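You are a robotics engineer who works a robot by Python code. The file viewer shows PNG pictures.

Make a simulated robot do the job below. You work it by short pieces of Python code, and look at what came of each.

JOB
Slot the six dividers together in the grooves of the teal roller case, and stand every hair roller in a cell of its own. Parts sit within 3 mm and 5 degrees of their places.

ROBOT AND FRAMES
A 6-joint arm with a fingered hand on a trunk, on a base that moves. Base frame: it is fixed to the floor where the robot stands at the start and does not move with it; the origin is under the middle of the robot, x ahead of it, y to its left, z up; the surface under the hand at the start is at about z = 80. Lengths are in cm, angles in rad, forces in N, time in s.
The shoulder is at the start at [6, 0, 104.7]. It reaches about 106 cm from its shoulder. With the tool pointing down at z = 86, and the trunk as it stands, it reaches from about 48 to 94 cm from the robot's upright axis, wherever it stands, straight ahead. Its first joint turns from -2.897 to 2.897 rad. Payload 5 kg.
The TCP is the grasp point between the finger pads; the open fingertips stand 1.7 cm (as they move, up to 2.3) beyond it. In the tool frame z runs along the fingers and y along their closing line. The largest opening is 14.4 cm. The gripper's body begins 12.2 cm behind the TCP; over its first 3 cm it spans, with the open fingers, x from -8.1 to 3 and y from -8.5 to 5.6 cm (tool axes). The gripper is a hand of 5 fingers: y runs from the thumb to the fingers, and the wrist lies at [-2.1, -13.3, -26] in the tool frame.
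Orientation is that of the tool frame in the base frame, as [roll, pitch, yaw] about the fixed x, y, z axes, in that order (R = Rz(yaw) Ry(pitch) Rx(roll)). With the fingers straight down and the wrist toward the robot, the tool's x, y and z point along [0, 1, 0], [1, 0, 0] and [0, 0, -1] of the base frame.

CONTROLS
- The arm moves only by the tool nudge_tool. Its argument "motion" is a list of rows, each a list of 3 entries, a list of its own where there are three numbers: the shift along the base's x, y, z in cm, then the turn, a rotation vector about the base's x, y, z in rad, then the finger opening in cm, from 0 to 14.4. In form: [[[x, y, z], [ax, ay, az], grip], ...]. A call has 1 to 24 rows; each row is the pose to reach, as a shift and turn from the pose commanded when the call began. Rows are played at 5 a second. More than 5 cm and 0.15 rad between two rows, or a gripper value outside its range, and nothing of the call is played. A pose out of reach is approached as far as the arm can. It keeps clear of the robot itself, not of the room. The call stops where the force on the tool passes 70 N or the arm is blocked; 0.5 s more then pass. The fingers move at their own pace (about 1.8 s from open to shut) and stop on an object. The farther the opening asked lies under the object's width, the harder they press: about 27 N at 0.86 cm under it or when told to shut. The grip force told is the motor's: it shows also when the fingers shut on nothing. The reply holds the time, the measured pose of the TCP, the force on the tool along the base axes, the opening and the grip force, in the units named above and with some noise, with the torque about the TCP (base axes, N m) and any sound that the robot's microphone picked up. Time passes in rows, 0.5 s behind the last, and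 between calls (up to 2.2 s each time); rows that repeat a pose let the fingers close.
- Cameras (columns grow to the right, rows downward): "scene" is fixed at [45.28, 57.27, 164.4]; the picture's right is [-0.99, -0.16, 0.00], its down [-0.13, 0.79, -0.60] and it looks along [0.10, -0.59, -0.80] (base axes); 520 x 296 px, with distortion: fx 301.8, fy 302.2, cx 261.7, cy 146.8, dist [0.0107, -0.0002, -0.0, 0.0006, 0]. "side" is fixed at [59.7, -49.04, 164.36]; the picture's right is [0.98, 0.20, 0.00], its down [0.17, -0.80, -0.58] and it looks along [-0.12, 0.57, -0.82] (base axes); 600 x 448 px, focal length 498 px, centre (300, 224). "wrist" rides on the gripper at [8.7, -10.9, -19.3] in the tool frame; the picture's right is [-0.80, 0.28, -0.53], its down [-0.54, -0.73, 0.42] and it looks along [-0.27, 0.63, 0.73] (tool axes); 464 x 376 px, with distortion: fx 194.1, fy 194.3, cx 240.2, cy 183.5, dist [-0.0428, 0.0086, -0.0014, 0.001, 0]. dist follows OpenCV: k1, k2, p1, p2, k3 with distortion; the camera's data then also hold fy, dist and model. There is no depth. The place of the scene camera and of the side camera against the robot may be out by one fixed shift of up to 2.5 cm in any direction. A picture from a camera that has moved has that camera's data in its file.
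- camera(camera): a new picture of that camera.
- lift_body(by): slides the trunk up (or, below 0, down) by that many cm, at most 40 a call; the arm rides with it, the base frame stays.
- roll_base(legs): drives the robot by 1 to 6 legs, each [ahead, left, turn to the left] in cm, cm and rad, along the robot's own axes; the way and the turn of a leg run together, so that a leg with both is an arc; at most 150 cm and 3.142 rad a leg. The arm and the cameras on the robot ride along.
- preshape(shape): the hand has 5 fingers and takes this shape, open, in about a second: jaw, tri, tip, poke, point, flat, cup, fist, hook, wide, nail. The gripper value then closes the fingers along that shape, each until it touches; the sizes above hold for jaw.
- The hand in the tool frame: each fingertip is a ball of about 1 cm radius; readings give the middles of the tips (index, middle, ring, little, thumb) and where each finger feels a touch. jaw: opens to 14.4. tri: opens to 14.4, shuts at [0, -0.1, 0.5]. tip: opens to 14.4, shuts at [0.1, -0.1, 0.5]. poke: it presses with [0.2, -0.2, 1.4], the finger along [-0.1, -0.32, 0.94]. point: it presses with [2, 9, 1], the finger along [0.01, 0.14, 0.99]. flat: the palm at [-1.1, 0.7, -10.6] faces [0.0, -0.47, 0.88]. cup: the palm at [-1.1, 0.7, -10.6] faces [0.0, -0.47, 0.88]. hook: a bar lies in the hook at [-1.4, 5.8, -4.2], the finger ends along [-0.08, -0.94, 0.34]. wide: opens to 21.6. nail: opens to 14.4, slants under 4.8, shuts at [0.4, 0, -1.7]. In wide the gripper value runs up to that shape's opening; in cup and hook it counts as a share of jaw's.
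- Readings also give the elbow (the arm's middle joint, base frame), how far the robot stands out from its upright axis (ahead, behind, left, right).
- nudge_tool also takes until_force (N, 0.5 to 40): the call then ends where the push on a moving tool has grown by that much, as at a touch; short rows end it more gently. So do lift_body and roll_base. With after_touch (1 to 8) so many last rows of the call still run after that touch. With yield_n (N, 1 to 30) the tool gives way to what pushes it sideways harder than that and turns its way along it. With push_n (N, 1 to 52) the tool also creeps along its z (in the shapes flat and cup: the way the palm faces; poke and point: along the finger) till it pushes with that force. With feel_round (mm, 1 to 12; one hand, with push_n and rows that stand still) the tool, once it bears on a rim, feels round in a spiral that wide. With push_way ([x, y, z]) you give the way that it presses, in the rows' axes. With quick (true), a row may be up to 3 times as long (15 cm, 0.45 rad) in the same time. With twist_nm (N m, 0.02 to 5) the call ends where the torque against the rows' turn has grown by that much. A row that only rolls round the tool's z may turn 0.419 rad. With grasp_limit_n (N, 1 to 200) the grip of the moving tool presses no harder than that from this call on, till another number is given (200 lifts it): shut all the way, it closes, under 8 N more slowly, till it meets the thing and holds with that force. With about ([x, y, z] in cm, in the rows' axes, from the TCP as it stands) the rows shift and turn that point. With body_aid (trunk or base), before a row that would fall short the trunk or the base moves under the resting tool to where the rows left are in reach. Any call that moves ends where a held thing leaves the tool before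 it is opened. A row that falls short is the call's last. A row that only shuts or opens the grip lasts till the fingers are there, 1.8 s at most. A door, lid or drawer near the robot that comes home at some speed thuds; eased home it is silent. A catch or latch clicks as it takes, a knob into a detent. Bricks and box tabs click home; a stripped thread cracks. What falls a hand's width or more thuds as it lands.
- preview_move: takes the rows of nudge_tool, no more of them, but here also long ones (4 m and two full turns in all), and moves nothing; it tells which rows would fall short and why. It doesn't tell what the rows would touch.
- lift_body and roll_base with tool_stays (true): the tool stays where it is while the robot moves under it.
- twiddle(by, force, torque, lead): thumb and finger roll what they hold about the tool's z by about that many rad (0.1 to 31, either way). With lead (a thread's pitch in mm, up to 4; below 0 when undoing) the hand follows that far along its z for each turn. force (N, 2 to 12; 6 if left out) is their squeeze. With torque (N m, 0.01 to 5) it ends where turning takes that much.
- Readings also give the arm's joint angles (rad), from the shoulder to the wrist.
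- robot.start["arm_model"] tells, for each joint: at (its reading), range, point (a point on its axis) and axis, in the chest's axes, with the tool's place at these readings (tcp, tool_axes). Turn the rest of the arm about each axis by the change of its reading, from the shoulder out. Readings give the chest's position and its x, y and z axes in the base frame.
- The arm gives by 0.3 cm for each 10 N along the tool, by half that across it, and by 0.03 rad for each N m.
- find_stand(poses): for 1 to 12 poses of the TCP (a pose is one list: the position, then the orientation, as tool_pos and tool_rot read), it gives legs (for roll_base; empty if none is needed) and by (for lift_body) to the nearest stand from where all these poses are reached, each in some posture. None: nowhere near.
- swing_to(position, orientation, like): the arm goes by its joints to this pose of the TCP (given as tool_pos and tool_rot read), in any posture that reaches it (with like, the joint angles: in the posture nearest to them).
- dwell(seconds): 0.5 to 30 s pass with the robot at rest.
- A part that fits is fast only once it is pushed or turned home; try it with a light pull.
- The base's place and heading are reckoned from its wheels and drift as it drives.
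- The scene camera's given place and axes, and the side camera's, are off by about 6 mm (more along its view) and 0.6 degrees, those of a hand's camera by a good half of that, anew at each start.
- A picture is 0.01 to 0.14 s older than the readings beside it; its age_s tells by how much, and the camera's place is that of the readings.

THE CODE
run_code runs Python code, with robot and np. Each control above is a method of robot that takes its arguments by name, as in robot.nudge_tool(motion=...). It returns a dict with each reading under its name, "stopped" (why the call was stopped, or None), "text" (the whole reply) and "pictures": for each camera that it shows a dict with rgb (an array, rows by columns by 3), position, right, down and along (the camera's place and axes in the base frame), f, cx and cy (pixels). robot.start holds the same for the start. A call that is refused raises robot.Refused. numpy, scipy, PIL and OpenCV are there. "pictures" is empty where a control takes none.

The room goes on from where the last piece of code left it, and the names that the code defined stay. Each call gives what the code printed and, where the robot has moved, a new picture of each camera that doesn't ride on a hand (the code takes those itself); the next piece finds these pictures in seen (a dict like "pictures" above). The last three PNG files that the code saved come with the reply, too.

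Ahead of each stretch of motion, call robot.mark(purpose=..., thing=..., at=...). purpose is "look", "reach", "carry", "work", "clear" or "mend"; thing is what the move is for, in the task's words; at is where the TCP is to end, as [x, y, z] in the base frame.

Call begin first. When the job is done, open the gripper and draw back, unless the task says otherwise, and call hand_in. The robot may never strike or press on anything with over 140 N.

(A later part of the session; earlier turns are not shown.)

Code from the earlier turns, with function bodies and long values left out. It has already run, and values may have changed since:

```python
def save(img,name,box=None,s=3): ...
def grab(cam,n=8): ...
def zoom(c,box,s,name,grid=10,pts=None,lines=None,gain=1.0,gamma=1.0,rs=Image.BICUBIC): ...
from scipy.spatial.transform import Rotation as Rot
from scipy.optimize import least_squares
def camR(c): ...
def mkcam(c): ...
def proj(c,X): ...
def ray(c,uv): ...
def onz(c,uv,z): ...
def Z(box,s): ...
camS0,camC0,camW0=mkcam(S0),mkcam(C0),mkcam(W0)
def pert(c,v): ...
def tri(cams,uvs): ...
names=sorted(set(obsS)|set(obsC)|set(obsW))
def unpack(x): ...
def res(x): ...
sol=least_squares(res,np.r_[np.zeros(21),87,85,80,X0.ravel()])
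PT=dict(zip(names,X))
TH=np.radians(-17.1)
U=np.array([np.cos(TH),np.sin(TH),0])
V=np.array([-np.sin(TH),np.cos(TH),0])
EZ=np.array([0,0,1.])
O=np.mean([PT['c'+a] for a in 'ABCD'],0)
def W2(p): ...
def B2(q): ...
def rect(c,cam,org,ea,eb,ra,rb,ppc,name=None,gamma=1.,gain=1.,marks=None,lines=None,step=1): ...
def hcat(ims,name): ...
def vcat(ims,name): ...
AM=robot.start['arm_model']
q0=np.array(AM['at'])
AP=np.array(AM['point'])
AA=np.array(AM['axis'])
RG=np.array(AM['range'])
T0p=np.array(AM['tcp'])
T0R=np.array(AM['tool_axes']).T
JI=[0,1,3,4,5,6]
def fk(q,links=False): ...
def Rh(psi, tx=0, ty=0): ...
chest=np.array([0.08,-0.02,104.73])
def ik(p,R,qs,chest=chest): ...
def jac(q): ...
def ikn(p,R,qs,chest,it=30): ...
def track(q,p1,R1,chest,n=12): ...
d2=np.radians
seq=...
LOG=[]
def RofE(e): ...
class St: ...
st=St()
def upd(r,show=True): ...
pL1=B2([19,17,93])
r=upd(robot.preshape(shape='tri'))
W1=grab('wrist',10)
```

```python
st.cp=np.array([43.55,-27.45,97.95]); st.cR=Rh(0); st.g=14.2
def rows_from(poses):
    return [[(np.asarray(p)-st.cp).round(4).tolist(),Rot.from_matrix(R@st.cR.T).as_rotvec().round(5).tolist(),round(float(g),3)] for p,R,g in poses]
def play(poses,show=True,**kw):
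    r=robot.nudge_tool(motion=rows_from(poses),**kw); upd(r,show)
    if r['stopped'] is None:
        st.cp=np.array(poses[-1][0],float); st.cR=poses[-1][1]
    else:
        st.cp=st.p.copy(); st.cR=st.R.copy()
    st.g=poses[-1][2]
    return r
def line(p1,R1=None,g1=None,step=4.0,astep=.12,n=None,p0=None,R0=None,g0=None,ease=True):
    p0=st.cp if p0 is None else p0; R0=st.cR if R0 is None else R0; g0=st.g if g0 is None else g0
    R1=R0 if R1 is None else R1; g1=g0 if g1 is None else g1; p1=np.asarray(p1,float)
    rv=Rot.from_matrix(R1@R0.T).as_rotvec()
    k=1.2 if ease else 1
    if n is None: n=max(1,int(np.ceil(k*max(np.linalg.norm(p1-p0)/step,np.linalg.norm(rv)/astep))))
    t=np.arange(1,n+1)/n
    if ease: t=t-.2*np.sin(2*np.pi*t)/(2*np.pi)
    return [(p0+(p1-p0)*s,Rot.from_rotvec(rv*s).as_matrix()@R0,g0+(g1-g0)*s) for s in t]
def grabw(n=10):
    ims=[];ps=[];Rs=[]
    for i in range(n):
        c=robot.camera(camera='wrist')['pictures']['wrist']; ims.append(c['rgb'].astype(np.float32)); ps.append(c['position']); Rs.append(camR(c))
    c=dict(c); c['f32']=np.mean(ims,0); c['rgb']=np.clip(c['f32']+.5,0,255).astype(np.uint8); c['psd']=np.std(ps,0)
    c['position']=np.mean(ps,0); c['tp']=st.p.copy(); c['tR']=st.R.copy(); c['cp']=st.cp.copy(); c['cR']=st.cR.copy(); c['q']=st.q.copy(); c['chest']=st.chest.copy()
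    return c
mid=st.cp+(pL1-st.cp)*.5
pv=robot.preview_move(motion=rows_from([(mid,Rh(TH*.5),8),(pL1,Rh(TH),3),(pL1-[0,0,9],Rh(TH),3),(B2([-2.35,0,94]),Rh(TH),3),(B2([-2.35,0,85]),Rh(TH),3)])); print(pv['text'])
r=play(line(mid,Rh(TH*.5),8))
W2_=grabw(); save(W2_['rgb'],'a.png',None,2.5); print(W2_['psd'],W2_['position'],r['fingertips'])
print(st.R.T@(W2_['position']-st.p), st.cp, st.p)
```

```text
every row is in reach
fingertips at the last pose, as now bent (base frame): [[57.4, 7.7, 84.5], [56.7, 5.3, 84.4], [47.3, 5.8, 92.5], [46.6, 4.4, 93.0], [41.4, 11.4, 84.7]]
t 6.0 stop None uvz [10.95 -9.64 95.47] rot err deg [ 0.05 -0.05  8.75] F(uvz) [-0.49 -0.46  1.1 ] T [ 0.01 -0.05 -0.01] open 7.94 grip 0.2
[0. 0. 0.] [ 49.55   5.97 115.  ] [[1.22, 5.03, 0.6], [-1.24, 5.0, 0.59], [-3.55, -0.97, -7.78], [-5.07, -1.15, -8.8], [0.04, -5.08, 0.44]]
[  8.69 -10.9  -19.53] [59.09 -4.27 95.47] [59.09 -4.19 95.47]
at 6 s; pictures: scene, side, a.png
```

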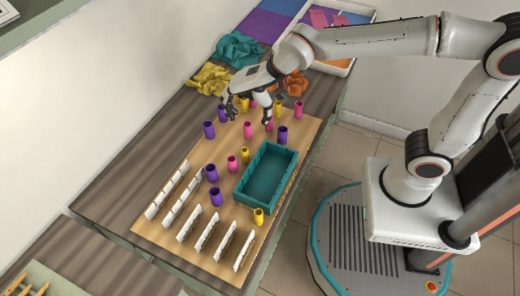

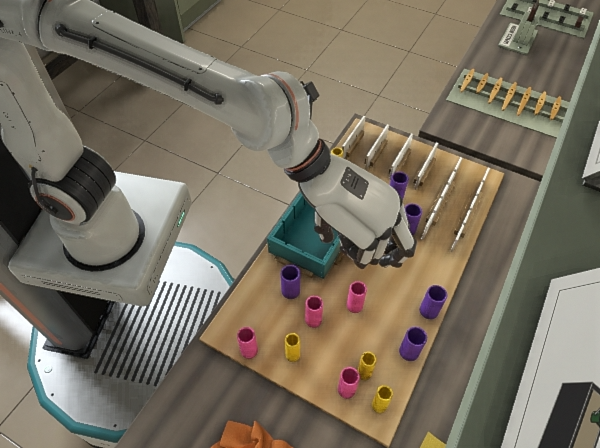

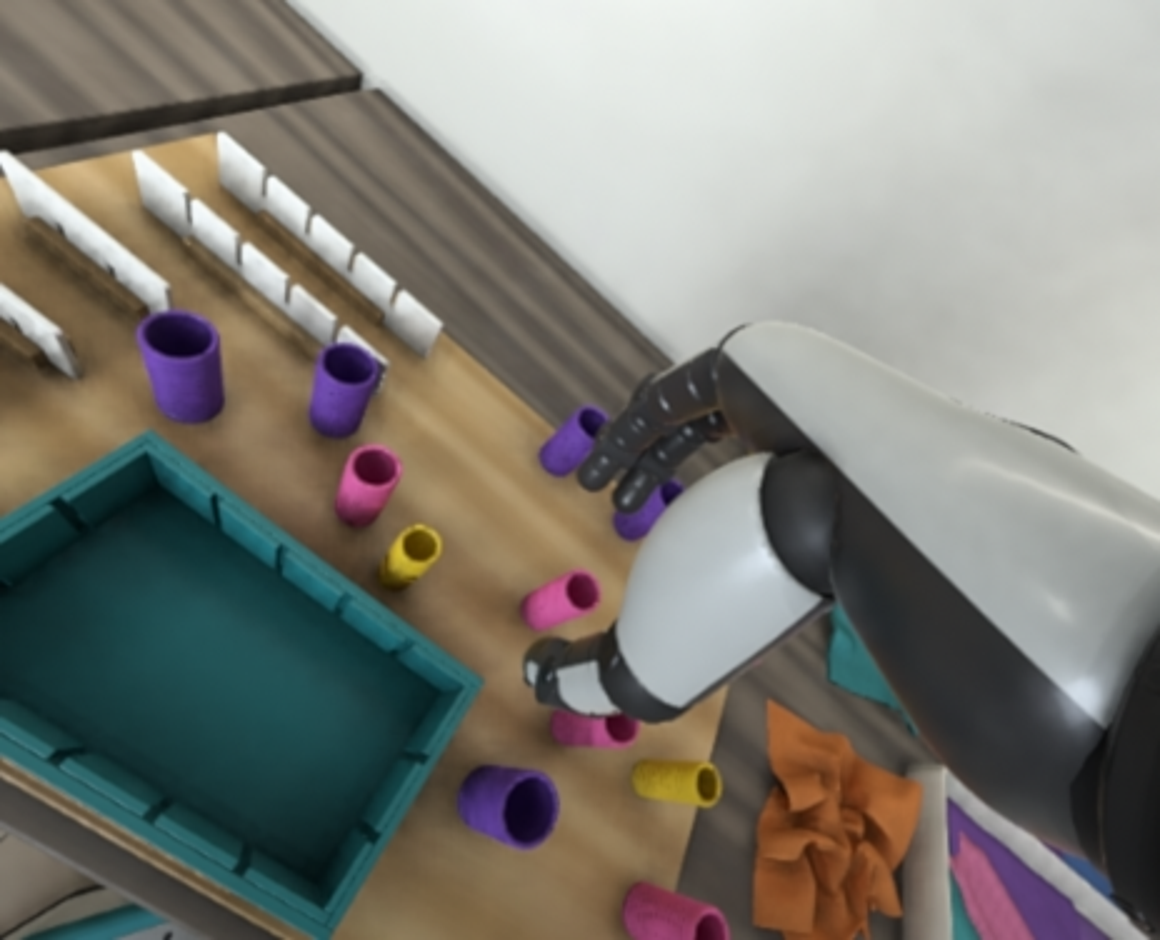

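```python
def wcam(c,he=None):
    cam=mkcam(c)
    if he is not None:
        cam['p']=cam['p']+cam['R']@he[:3]; cam['R']=cam['R']@Rot.from_rotvec(he[3:6]).as_matrix()
    return cam
he=np.r_[camW0['R'].T@sol.x[12:15],camW0['R'].T@sol.x[15:18]]
cw=wcam(W2_,he)
zoom(W2_,(0,40,300,376),4,'a.png',pts=[proj(cw,PT[n]) for n in names],gamma=.8)
rect(W2_,cw,O+86.18*EZ,V,-U,(-12,12),(-7,7),65,'b.png',gamma=.6)
zoom(W1,(0,0,260,290),4,'c.png',pts=[proj(wcam(W1,he),PT[n]) for n in names],gamma=.8)
```

```text
at 6 s; pictures: a.png, b.png, c.png
```

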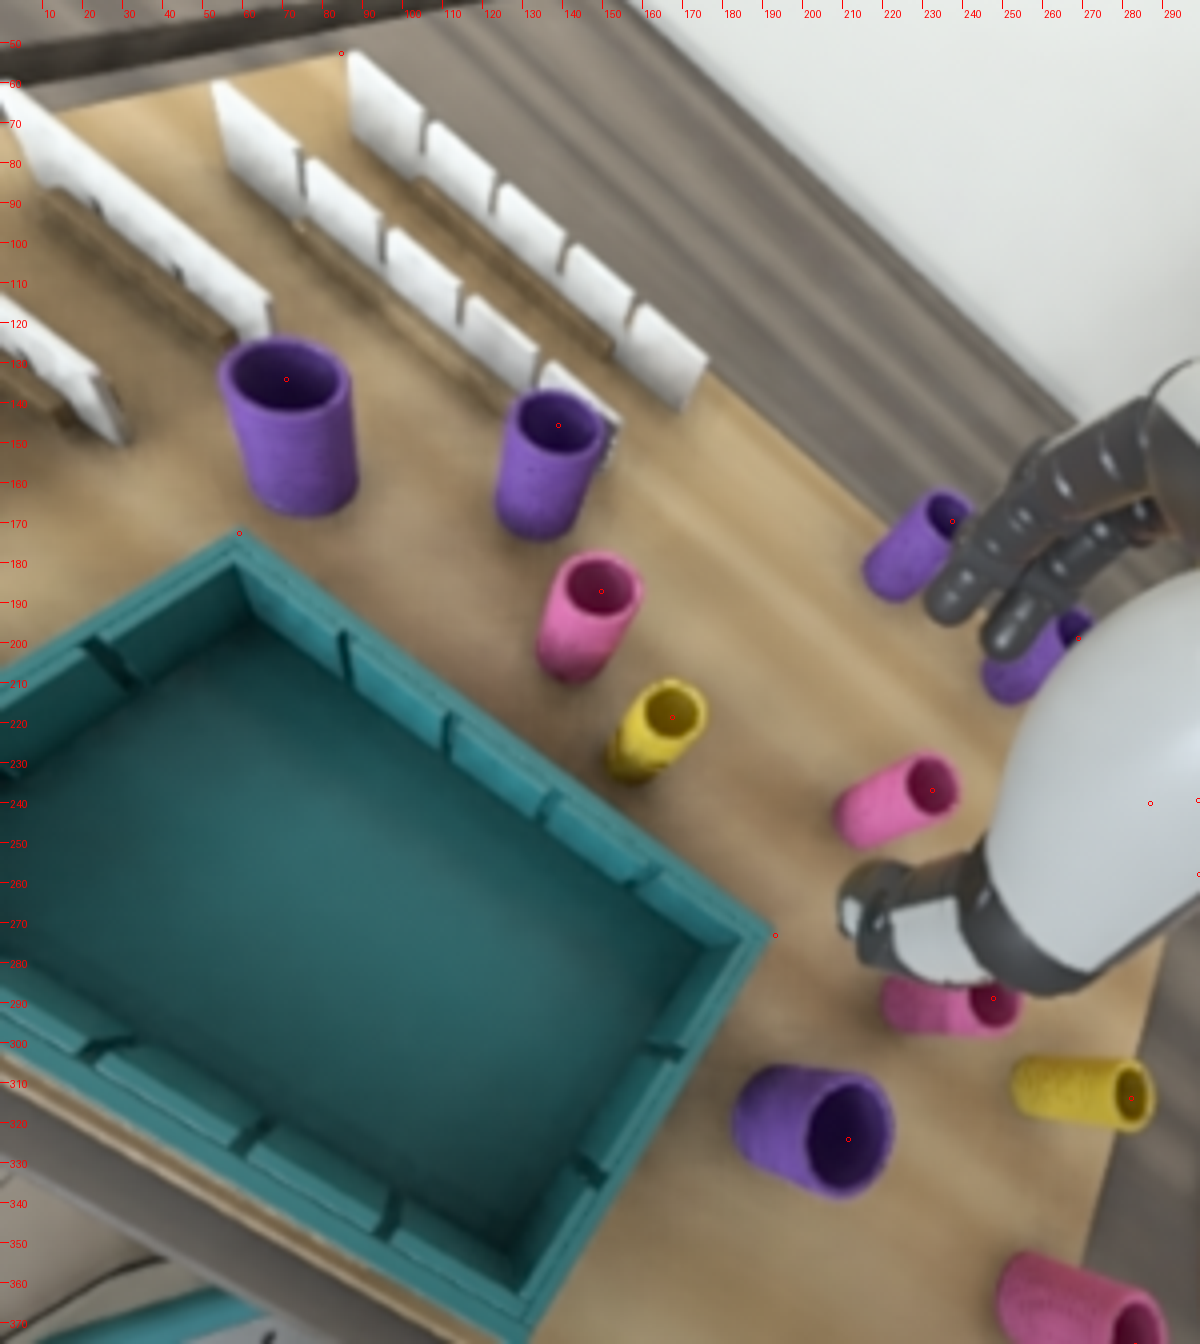

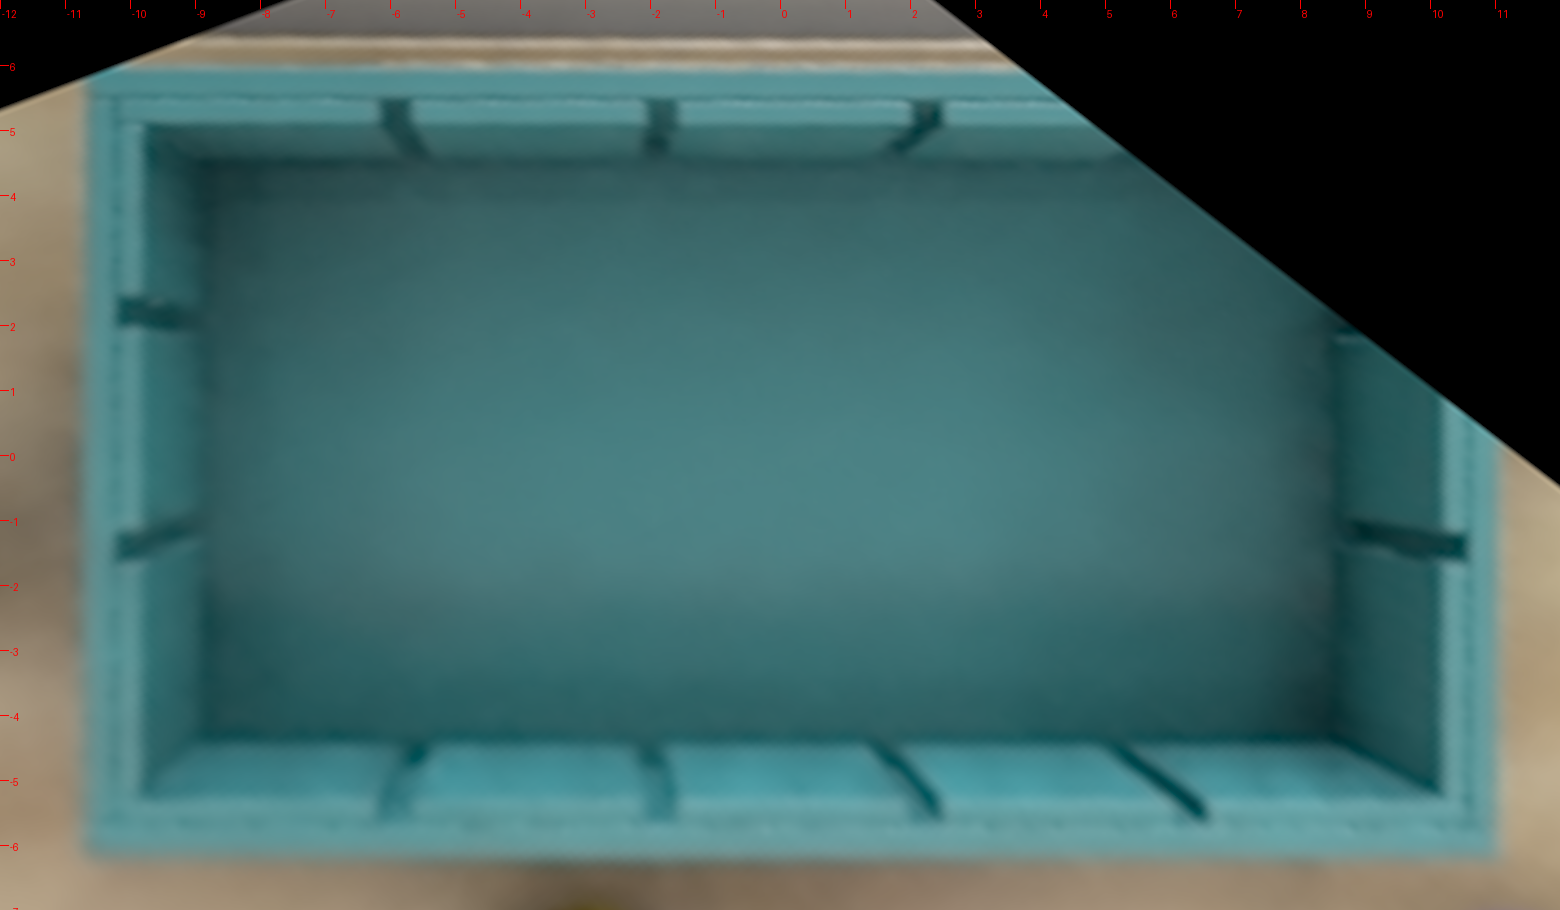

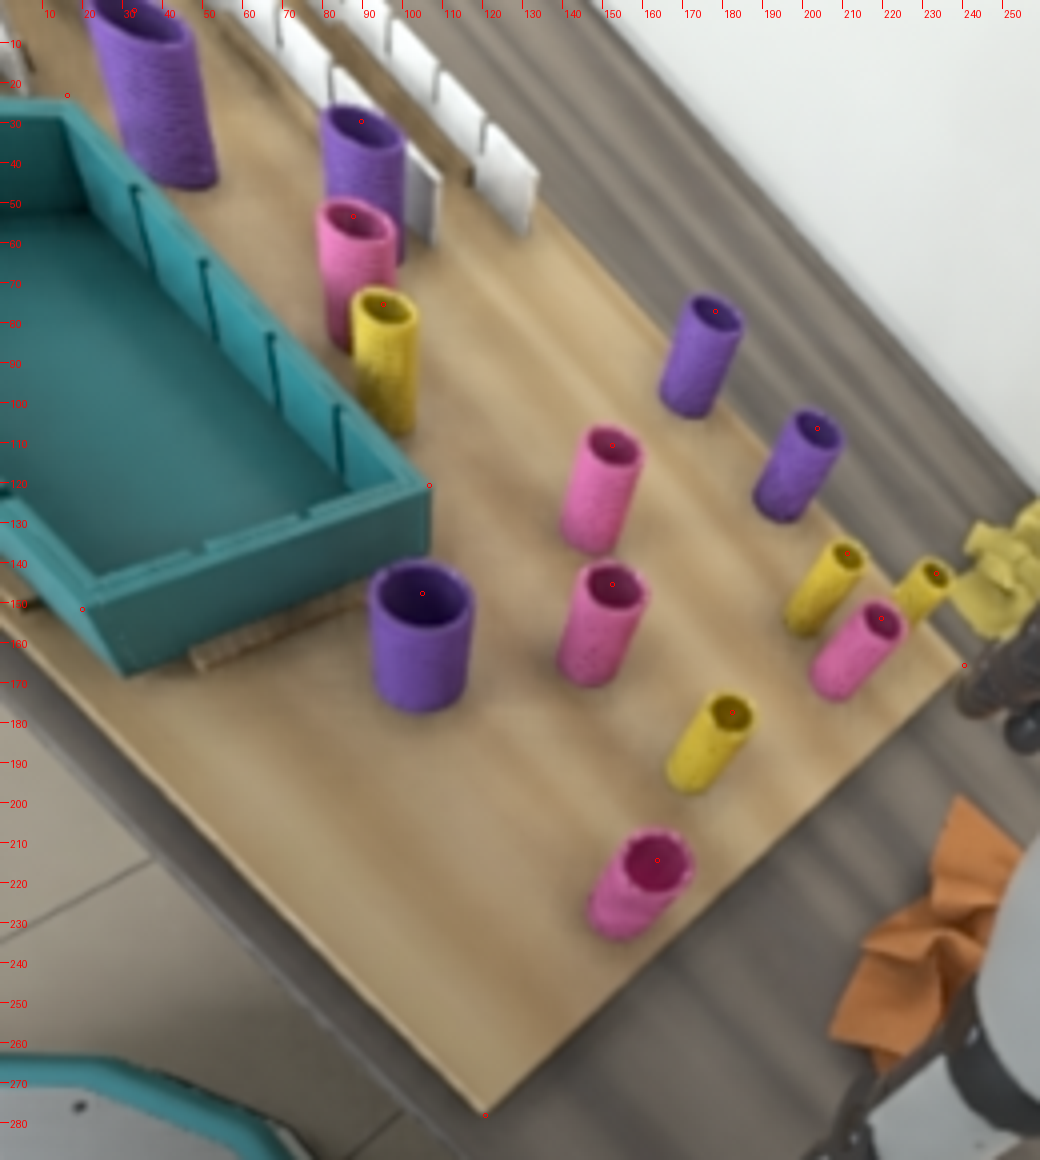

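```python
import time
pa=B2([19.05,17.1,89.5])
a=line(B2([18.6,15.5,92]),Rh(TH*.98),3.4,n=7,ease=False)
poses=a+line(pa,Rh(TH),2.6,p0=a[-1][0],R0=a[-1][1],g0=a[-1][2],n=2,ease=False)
r=play(poses)
W3=grabw(); save(W3['rgb'],'a.png',None,2.5); print(W3['position'],r['fingertips'])
print(st.R.T@(W3['position']-st.p), st.cp, st.p)
S3=grab('side',6); C3=grab('scene',6)
zoom(S3,(330,60,510,260),6,'b.png'); zoom(C3,(120,110,280,260),7,'c.png')
```

```text
t 8.3 stop None uvz [19.1  17.17 89.6 ] rot err deg [-0.03  0.1   0.04] F(uvz) [0.41 0.02 1.  ] T [ 0.   -0.04 -0.05] open 2.93 grip 3.4
[ 66.92  30.63 108.85] [[1.29, 2.33, 0.63], [-1.28, 2.27, 0.52], [-3.55, -0.97, -7.78], [-5.21, -1.19, -8.73], [0.03, -2.6, 0.38]]
[  8.77 -10.94 -19.24] [74.7  18.98 89.5 ] [74.77 19.03 89.6 ]
at 8 s; pictures: scene, side, a.png, b.png, c.png
```

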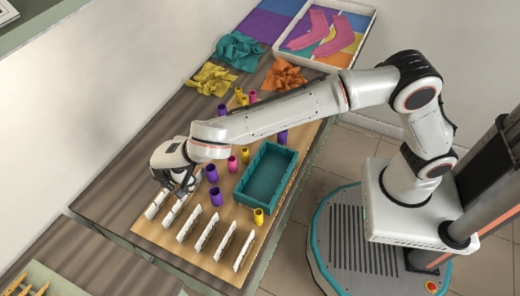

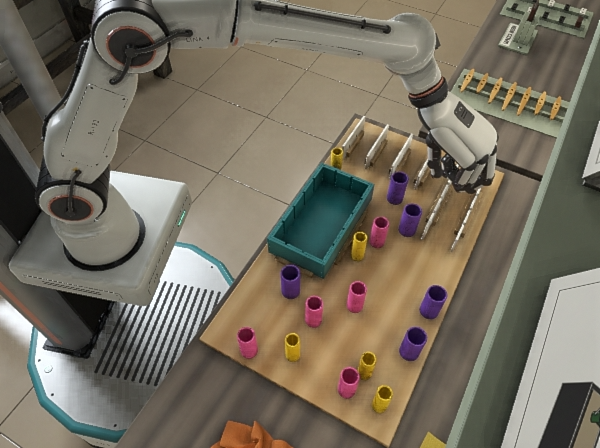

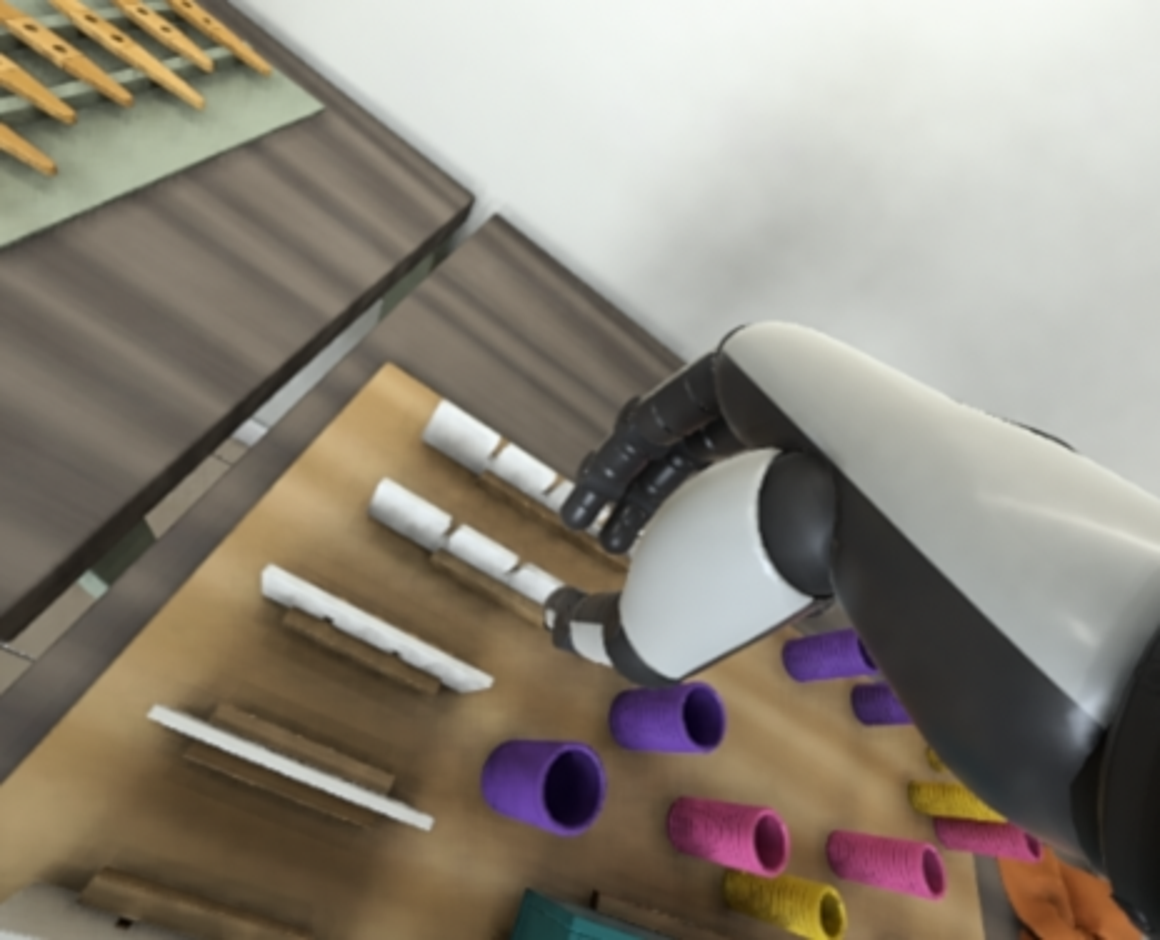

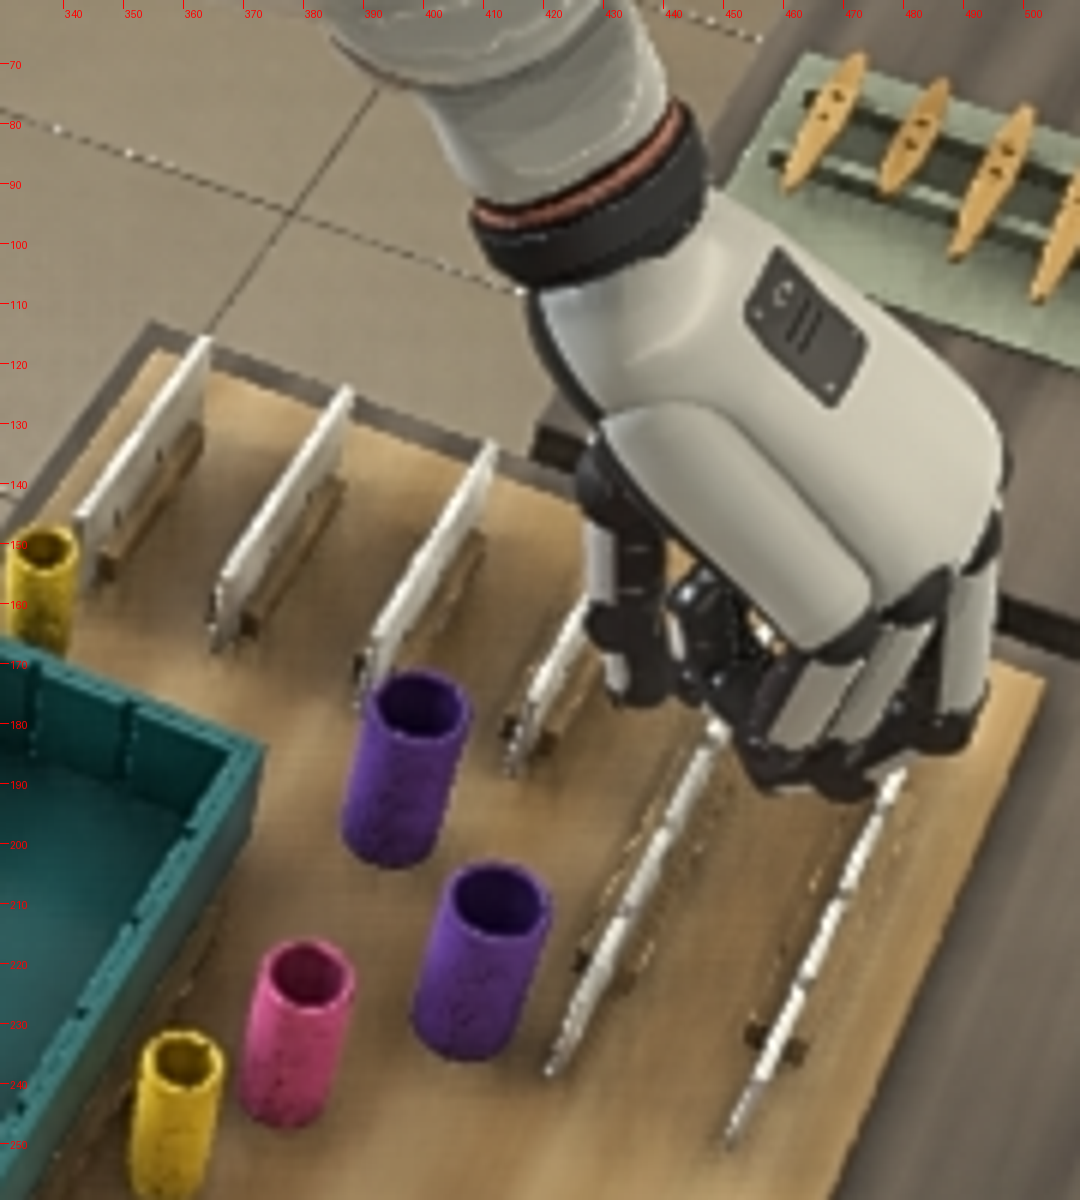

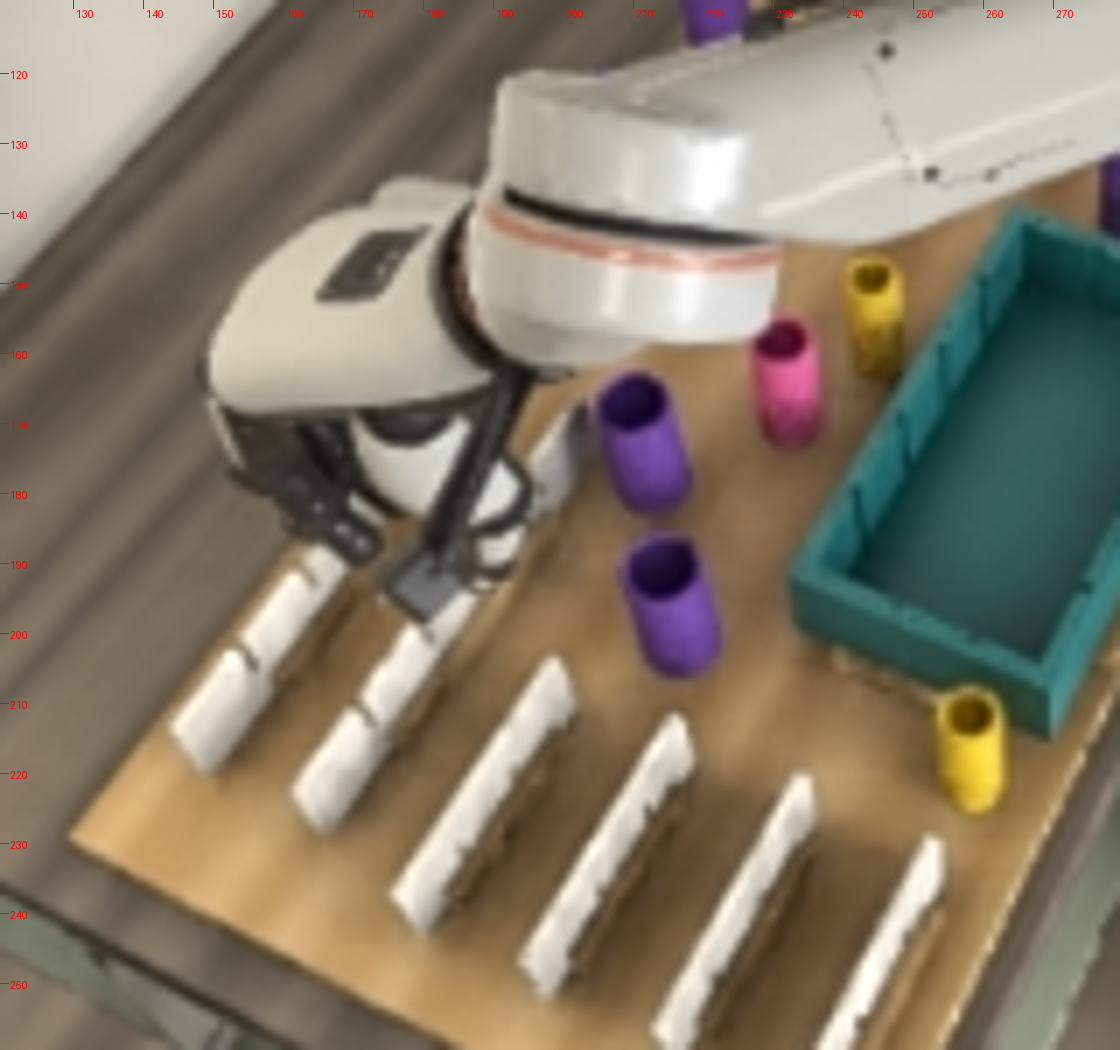

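```python
W3=grabw(30)
zoom(W3,(50,150,240,345),6,'a.png',gamma=1.2)
cw3=wcam(W3,he); cw2=wcam(W2_,he)
vcat([rect(W3,cw3,O+(24.9-.2)*U,V,EZ,(5,30),(79.5,87),55),rect(W3,cw3,O+(19-.2)*U,V,EZ,(5,30),(79.5,87),55),rect(W2_,cw2,O+(24.9-.2)*U,V,EZ,(5,30),(79.5,87),55)],'b.png')
rect(W3,cw3,O+85.3*EZ,V,-U,(12,31),(-27,-3),55,'c.png')
```

```text
at 8 s; pictures: a.png, b.png, c.png
```

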